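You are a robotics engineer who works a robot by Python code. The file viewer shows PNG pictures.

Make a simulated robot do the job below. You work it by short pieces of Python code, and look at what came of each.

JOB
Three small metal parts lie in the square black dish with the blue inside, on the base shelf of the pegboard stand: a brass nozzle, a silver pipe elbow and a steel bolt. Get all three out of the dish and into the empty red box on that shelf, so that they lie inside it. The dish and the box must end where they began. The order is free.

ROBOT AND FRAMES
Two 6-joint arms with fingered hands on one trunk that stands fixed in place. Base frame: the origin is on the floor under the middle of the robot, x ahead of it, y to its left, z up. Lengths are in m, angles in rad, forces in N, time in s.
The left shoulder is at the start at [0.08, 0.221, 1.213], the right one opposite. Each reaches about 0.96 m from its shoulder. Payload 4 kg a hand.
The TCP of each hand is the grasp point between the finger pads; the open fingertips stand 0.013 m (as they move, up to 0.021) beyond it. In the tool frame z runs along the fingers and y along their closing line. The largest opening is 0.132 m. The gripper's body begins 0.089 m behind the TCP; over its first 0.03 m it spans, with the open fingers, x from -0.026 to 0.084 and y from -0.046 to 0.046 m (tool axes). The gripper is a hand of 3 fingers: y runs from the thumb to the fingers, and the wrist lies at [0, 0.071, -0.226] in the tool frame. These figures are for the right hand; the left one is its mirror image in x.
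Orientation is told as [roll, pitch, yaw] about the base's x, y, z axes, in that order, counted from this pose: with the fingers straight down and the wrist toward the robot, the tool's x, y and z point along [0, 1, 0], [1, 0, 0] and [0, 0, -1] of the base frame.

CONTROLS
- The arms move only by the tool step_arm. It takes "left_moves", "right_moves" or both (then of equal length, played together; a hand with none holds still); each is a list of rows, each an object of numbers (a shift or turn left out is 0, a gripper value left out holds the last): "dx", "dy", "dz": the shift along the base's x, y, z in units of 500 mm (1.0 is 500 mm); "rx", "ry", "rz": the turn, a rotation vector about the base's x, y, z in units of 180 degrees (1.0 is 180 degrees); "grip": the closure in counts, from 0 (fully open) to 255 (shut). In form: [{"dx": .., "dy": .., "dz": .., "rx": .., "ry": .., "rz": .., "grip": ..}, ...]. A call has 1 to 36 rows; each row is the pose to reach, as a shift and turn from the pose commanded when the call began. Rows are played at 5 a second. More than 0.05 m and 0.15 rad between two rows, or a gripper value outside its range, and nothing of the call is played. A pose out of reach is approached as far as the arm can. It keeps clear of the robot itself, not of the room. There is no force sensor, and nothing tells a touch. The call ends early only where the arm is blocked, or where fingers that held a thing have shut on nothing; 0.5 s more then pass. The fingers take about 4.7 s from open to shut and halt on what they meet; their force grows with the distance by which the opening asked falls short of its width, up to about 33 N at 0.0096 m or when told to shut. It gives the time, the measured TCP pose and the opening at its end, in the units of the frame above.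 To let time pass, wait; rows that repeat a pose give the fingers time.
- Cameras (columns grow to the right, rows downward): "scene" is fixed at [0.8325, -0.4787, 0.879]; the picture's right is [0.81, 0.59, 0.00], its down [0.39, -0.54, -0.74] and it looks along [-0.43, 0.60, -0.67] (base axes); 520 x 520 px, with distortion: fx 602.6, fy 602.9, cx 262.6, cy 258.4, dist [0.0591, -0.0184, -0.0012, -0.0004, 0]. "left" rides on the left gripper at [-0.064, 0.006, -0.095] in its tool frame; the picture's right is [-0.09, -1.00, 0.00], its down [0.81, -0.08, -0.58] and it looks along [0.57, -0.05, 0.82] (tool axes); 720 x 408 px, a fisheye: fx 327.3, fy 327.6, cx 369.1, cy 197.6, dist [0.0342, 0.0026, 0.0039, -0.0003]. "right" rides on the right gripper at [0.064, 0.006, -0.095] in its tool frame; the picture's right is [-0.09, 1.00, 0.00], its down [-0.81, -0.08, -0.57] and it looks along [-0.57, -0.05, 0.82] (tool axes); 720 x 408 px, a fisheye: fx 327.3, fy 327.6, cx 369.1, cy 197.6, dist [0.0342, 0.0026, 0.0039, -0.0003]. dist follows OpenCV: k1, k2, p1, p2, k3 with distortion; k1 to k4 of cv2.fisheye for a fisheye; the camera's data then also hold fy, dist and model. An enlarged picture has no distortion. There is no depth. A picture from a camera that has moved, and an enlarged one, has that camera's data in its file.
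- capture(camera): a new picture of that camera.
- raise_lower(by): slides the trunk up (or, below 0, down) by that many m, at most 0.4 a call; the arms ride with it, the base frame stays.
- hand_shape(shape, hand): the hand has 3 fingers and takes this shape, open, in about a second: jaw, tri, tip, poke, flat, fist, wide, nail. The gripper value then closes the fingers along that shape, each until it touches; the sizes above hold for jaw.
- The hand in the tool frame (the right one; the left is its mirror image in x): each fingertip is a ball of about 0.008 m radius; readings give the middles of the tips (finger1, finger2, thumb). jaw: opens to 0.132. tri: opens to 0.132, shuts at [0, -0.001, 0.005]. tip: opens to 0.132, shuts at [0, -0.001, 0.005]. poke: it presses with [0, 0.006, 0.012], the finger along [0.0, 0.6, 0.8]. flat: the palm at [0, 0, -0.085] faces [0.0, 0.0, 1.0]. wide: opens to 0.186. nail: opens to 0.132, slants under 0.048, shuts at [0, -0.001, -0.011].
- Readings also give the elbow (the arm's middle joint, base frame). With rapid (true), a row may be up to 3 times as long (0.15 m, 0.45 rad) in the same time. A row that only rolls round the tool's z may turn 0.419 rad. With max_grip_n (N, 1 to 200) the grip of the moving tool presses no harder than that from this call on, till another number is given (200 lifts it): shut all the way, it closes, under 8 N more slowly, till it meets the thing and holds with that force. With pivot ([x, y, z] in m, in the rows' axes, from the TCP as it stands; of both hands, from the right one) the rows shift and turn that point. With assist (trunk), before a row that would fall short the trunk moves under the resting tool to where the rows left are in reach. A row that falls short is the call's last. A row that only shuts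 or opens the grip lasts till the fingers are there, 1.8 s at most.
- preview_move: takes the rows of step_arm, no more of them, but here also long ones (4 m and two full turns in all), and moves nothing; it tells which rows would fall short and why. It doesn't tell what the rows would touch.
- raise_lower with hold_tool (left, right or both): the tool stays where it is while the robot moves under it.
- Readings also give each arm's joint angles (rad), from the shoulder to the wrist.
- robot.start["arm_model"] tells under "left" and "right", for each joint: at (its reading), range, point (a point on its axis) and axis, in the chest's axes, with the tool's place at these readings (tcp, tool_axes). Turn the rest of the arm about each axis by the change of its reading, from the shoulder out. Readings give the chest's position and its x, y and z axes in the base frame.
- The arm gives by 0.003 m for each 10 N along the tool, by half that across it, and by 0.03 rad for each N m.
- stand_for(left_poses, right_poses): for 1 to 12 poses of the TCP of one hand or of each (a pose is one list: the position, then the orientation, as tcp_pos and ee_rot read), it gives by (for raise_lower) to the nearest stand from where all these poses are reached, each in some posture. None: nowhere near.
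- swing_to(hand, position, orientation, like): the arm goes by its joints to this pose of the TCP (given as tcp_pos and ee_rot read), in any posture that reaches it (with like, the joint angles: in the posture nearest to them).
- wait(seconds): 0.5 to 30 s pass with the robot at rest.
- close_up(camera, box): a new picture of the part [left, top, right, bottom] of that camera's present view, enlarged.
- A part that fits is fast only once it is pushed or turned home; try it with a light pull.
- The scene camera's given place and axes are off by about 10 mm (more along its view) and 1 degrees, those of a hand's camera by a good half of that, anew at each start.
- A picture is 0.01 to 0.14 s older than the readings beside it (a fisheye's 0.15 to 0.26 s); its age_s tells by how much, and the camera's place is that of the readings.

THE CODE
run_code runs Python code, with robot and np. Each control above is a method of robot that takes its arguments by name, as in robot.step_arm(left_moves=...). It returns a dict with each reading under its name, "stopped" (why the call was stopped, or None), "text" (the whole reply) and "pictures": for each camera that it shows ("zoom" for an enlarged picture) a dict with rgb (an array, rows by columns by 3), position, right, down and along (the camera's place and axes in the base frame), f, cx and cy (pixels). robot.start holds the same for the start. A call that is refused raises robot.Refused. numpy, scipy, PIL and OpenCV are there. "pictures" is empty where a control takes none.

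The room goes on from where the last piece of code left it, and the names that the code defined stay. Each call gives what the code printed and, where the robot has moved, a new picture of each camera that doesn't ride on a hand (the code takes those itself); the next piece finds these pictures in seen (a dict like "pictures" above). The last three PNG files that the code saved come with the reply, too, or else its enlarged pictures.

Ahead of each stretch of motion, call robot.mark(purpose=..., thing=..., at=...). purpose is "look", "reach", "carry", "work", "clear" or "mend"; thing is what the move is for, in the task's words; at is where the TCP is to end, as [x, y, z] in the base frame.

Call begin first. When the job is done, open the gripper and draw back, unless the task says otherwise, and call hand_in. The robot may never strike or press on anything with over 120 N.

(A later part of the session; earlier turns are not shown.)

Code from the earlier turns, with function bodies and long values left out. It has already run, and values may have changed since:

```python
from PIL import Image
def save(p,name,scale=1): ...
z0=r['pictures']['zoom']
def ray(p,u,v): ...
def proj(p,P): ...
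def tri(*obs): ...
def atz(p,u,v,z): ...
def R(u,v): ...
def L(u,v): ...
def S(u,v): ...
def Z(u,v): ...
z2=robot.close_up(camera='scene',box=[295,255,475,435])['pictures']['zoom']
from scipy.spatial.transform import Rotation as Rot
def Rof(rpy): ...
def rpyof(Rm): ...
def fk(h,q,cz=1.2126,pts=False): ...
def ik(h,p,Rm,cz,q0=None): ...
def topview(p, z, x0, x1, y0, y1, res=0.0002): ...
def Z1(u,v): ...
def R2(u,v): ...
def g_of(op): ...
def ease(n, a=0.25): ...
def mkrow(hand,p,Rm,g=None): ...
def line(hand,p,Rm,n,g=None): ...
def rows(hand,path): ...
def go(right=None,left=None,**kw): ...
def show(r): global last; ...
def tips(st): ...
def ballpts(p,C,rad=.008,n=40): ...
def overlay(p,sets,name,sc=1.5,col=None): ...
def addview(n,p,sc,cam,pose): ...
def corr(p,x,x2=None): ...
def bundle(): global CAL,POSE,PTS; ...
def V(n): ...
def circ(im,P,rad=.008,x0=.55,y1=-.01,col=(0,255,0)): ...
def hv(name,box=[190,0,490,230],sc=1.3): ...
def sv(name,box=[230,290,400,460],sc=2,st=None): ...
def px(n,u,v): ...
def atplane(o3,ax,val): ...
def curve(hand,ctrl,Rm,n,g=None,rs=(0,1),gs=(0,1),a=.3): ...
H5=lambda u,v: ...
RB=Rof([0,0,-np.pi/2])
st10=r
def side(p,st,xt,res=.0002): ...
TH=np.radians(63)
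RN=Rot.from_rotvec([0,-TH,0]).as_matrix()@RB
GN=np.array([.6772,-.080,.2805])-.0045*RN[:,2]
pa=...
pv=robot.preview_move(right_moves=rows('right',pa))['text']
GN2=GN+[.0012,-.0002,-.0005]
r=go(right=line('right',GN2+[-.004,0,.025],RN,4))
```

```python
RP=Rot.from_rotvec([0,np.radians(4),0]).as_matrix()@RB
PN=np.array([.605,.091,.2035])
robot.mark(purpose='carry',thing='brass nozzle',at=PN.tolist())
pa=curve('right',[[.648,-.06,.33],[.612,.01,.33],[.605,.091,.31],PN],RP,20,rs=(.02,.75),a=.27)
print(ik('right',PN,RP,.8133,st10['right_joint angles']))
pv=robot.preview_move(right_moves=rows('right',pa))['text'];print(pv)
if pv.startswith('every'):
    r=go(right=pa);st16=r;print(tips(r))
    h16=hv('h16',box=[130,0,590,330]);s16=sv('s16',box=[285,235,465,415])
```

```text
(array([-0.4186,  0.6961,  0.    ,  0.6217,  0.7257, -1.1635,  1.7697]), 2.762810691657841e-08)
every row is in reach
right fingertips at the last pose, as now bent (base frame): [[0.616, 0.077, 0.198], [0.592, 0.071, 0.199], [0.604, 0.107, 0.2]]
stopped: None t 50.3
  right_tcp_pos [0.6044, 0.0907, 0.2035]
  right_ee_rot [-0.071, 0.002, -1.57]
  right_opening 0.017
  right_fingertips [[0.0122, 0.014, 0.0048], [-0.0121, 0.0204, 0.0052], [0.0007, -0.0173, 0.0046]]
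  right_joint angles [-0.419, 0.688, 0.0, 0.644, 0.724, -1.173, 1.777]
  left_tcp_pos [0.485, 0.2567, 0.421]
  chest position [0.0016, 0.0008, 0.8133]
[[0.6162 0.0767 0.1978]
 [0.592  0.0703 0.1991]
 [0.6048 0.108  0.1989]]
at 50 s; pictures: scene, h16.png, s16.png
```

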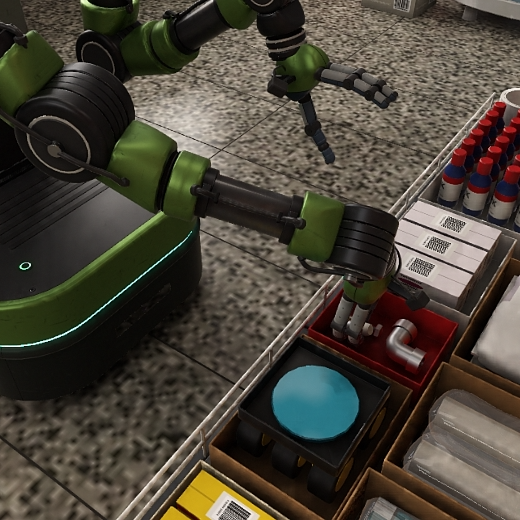

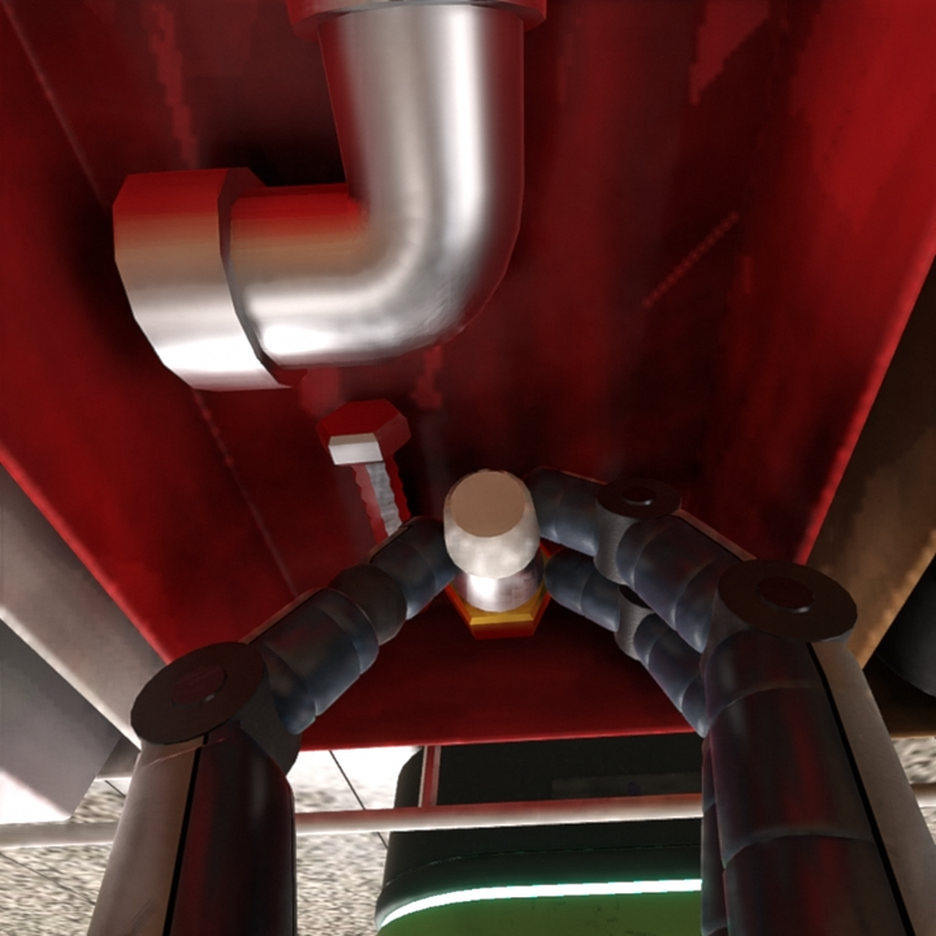

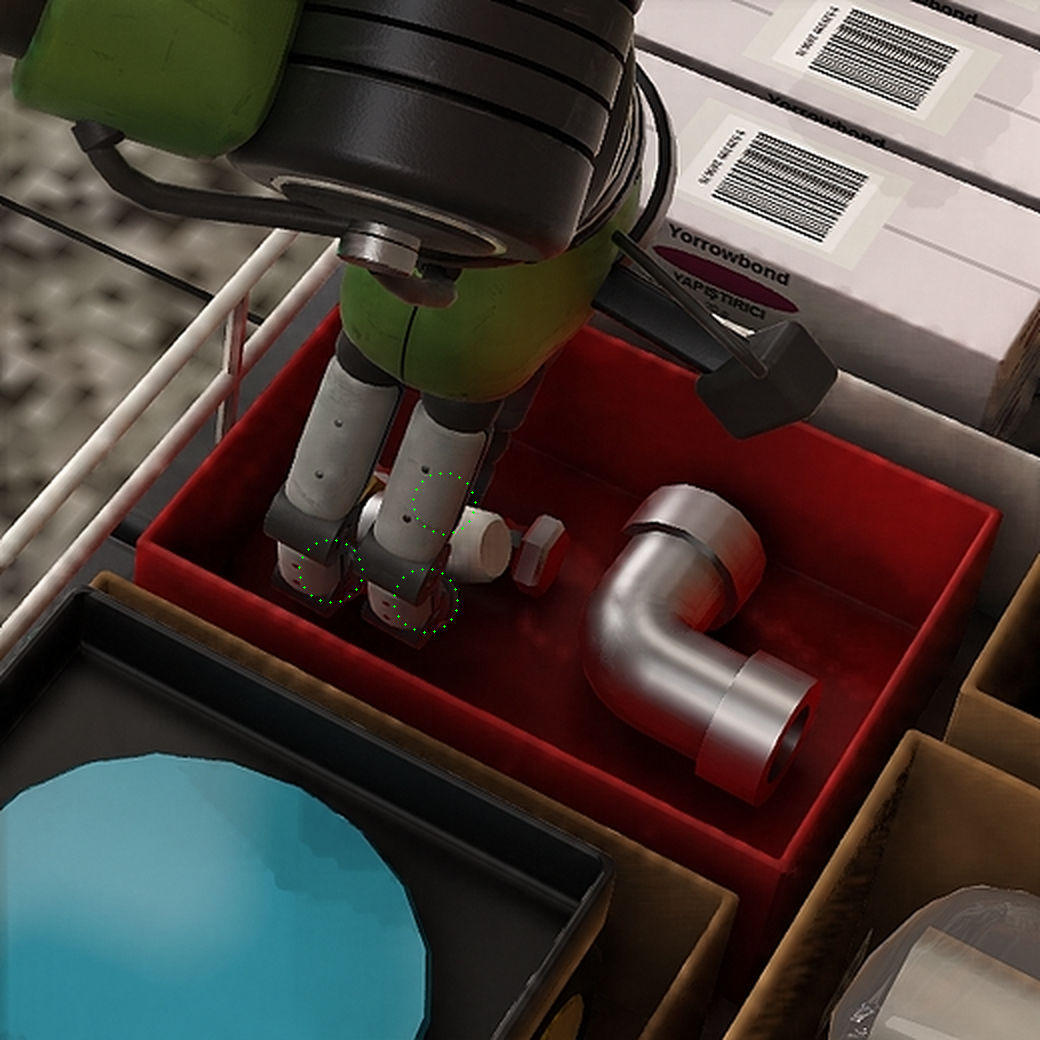

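```python
robot.mark(purpose='clear',thing='brass nozzle',at=[.52,.0,.39])
r=go(right=[(PN,RP,g_of(.035))]);st17=r;print(tips(r))
h17=hv('h17',box=[130,0,590,330]);s17=sv('s17',box=[285,235,465,415])
```

```text
stopped: None t 51.6
  right_tcp_pos [0.6042, 0.0906, 0.2033]
  right_ee_rot [-0.071, 0.002, -1.57]
  right_opening 0.0362
  right_fingertips [[0.0118, 0.0267, 0.0047], [-0.0127, 0.026, 0.0052], [-0.0002, -0.0265, 0.0046]]
  right_joint angles [-0.419, 0.688, 0.0, 0.644, 0.724, -1.173, 1.777]
  left_tcp_pos [0.485, 0.2567, 0.421]
  chest position [0.0016, 0.0008, 0.8133]
[[0.6157 0.0639 0.1977]
 [0.5912 0.0646 0.199 ]
 [0.6037 0.1171 0.1988]]
at 52 s; pictures: scene, h17.png, s17.png
```

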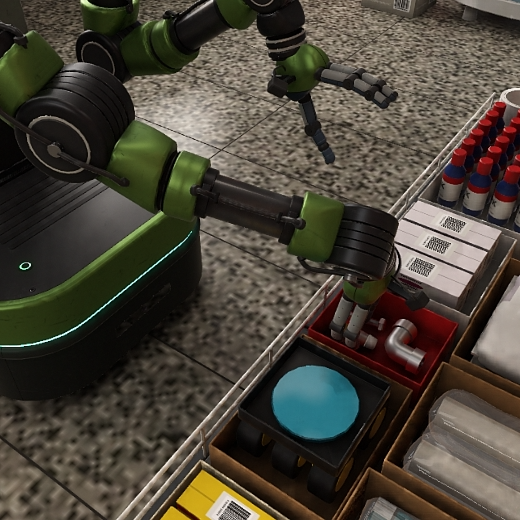

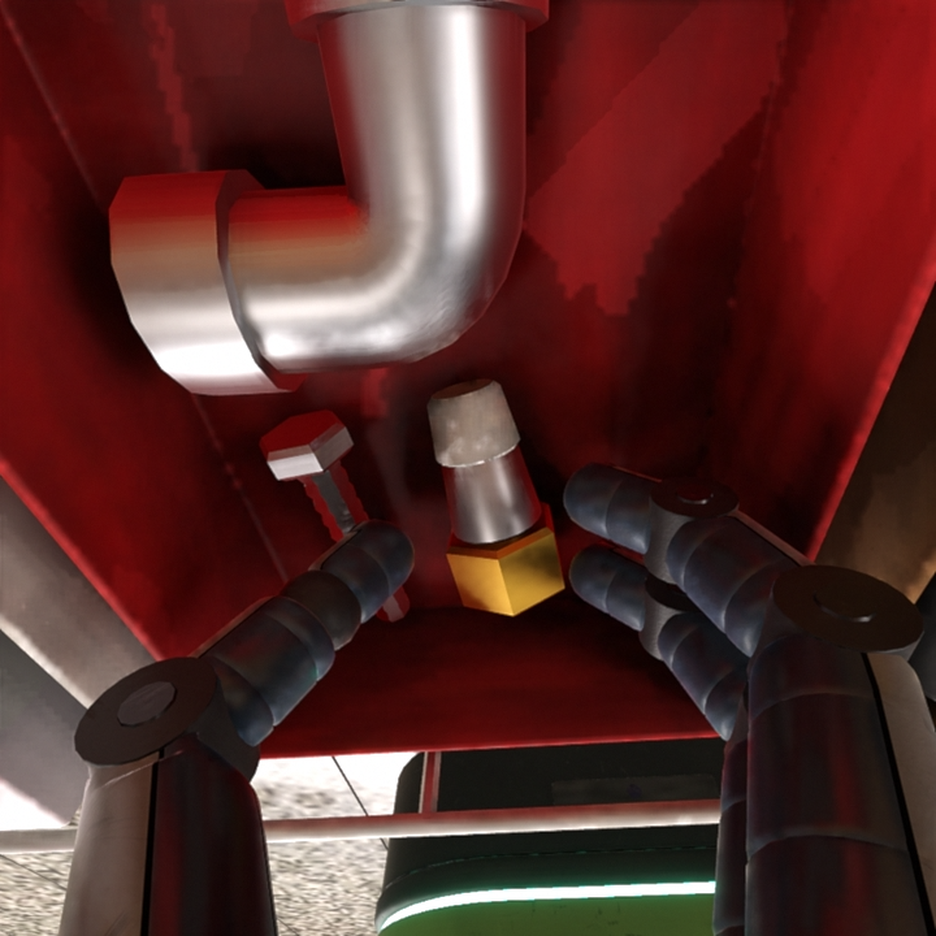

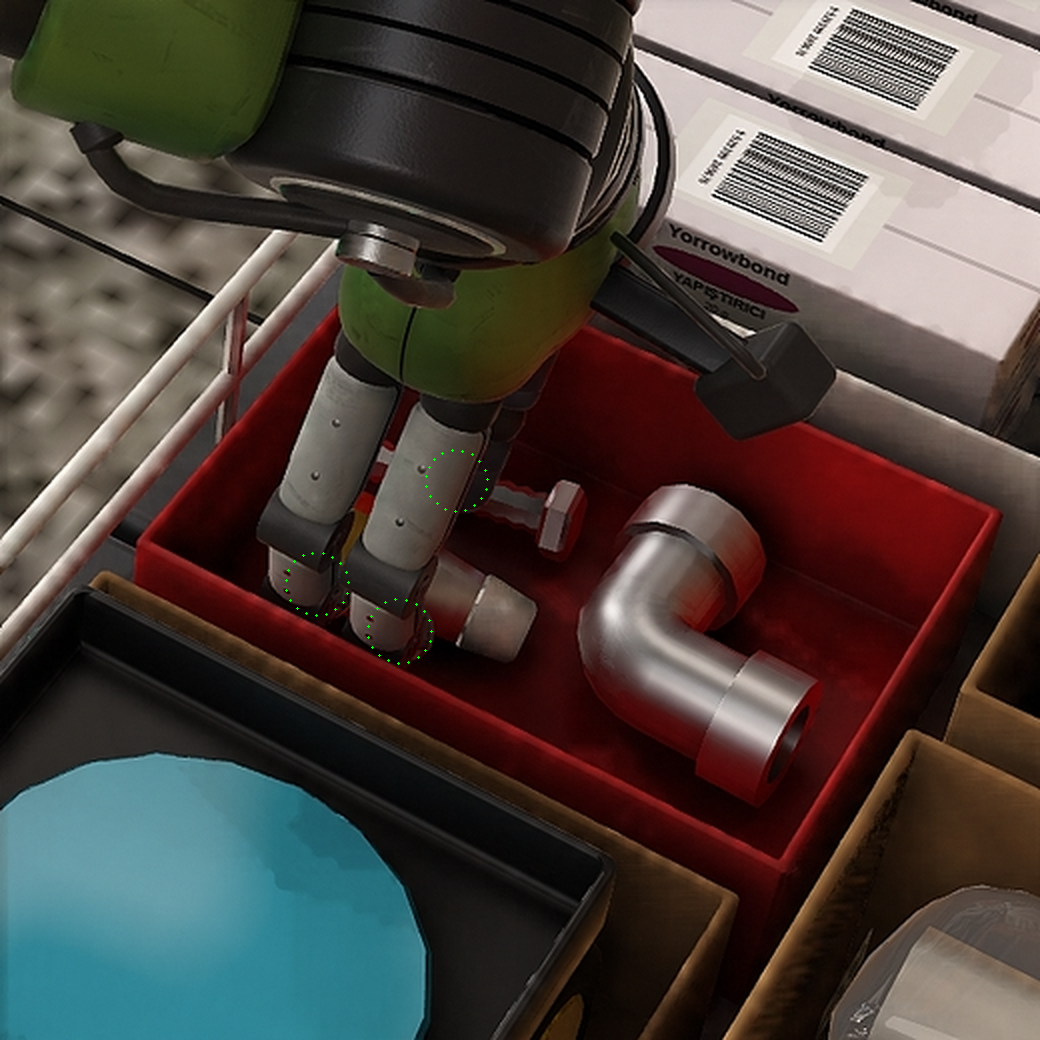

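```python
RF=Rot.from_rotvec([0,-np.radians(12),0]).as_matrix()@RB
robot.mark(purpose='clear',thing='brass nozzle',at=[.51,.01,.39])
pa=curve('right',[[.605,.092,.29],[.59,.08,.36],[.51,.01,.39]],RF,18,g=0,rs=(.3,1),gs=(.22,1),a=.25)
pv=robot.preview_move(right_moves=rows('right',pa))['text'];print(pv)
if pv.startswith('every'):
    r=go(right=pa)
    ze=robot.close_up(camera='scene',box=[295,255,475,435])['pictures']['zoom'];save(ze,'ze.png',2)
    zd=robot.close_up(camera='scene',box=[220,310,420,510])['pictures']['zoom']
    f=lambda A,B:(255*(np.dstack([A['rgb'].max(2),B['rgb'].max(2),B['rgb'].max(2)])/255.)**.6).astype('uint8')
    Image.fromarray(np.hstack([f(z0,zd),f(z2,ze)])).resize((1560,780),Image.LANCZOS).save('d.png')
```

```text
every row is in reach
right fingertips at the last pose, as now bent (base frame): [[0.522, -0.016, 0.388], [0.499, -0.016, 0.382], [0.51, 0.037, 0.386]]
stopped: None t 55.7
  right_tcp_pos [0.5081, 0.0094, 0.3901]
  right_ee_rot [0.202, -0.002, -1.57]
  right_opening 0.1319
  right_fingertips [[0.012, 0.0742, 0.0053], [-0.0122, 0.0742, 0.005], [0.0003, -0.076, 0.0046]]
  right_joint angles [-0.394, 0.194, 0.0, 1.967, 0.564, -1.663, 2.089]
  left_tcp_pos [0.485, 0.2566, 0.4211]
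  chest position [0.0011, 0.0006, 0.8133]
at 56 s; pictures: scene, ze.png, d.png
```

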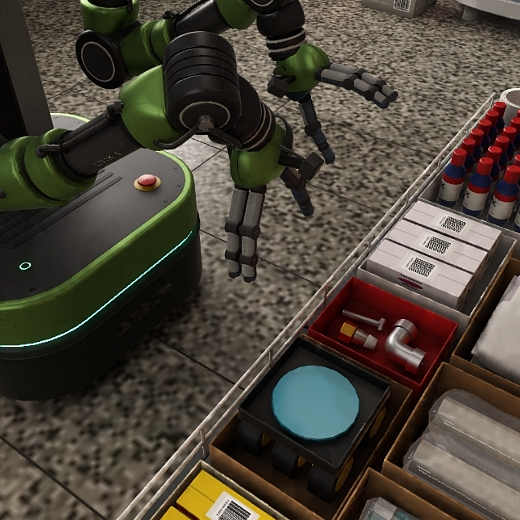

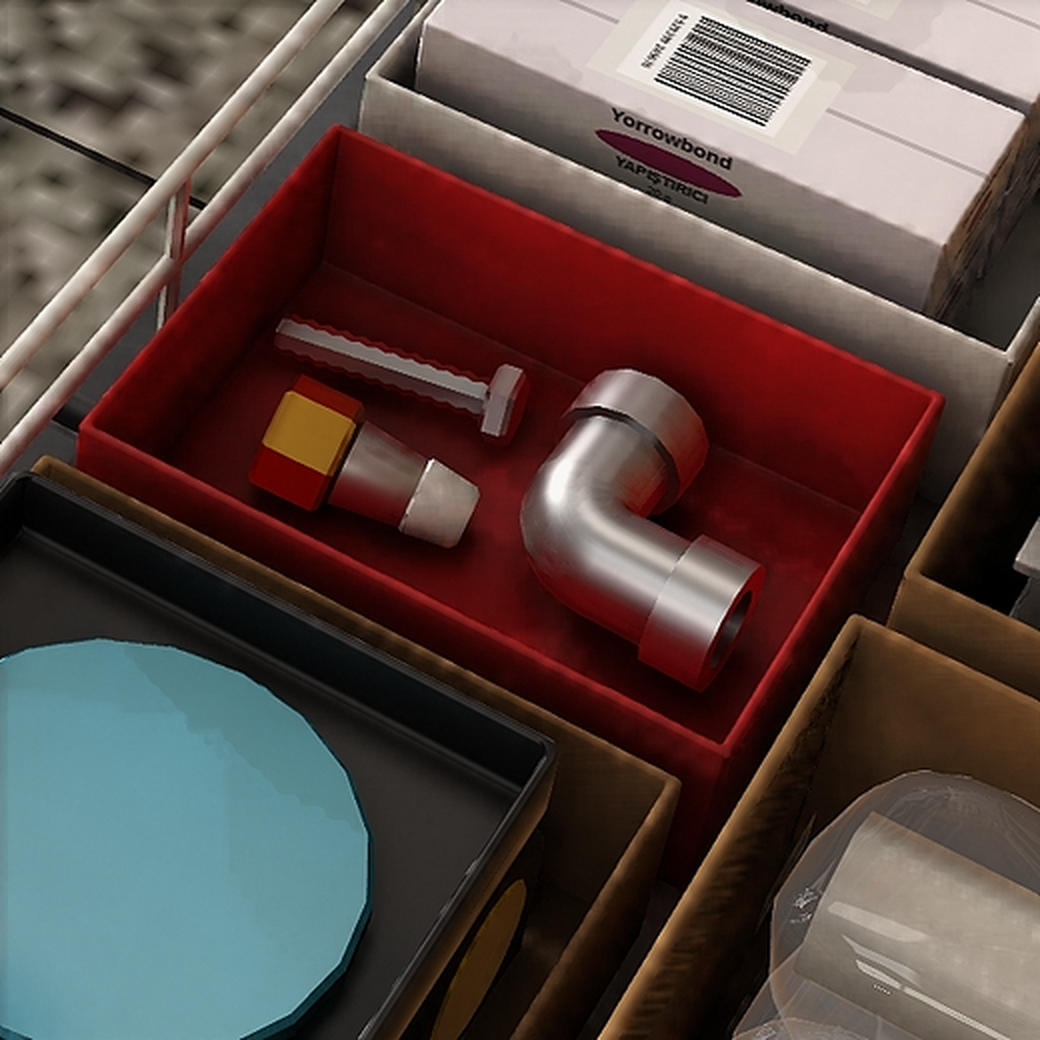

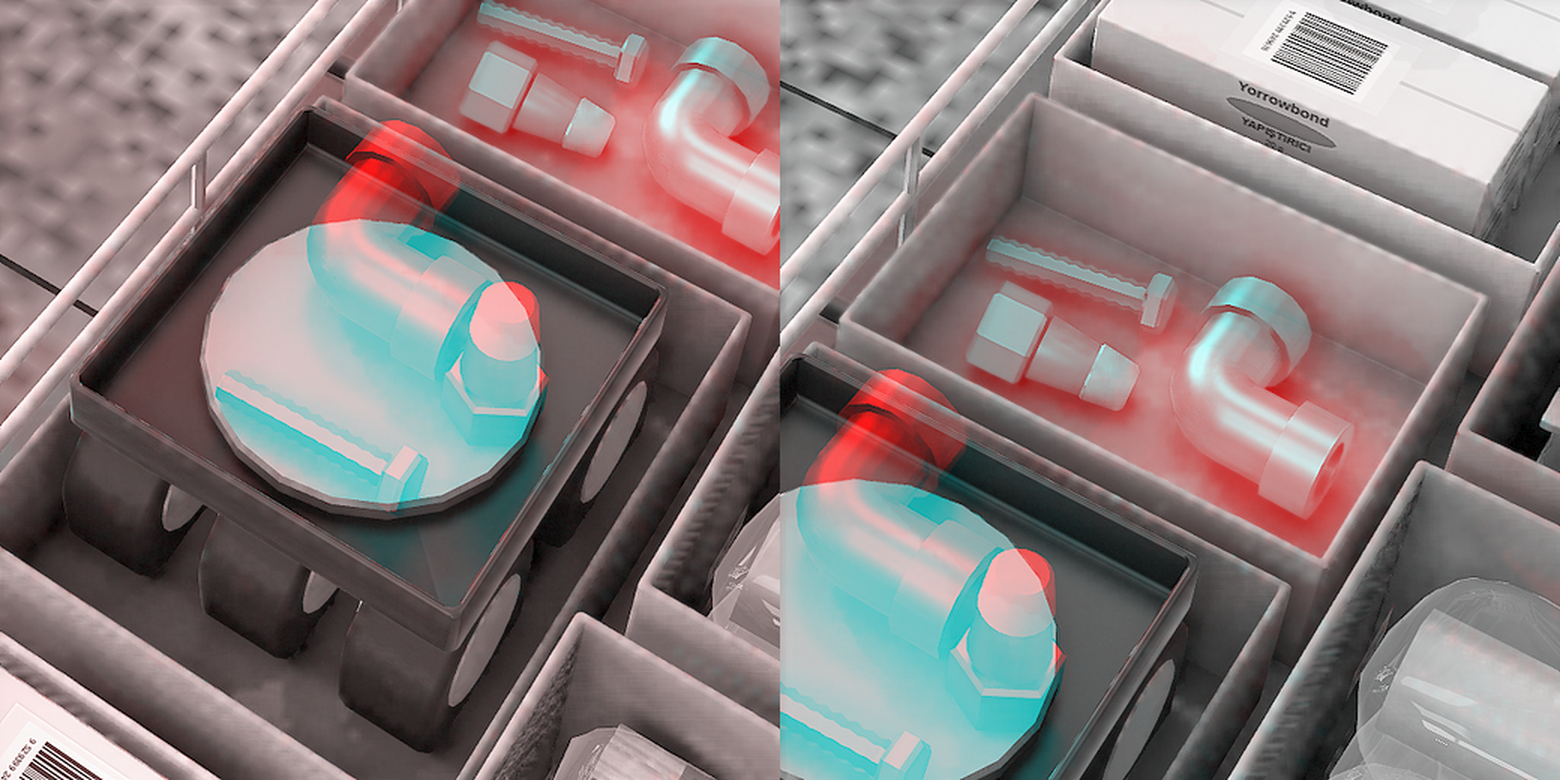

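Request:
hand_in()

```text
Handed in.
```

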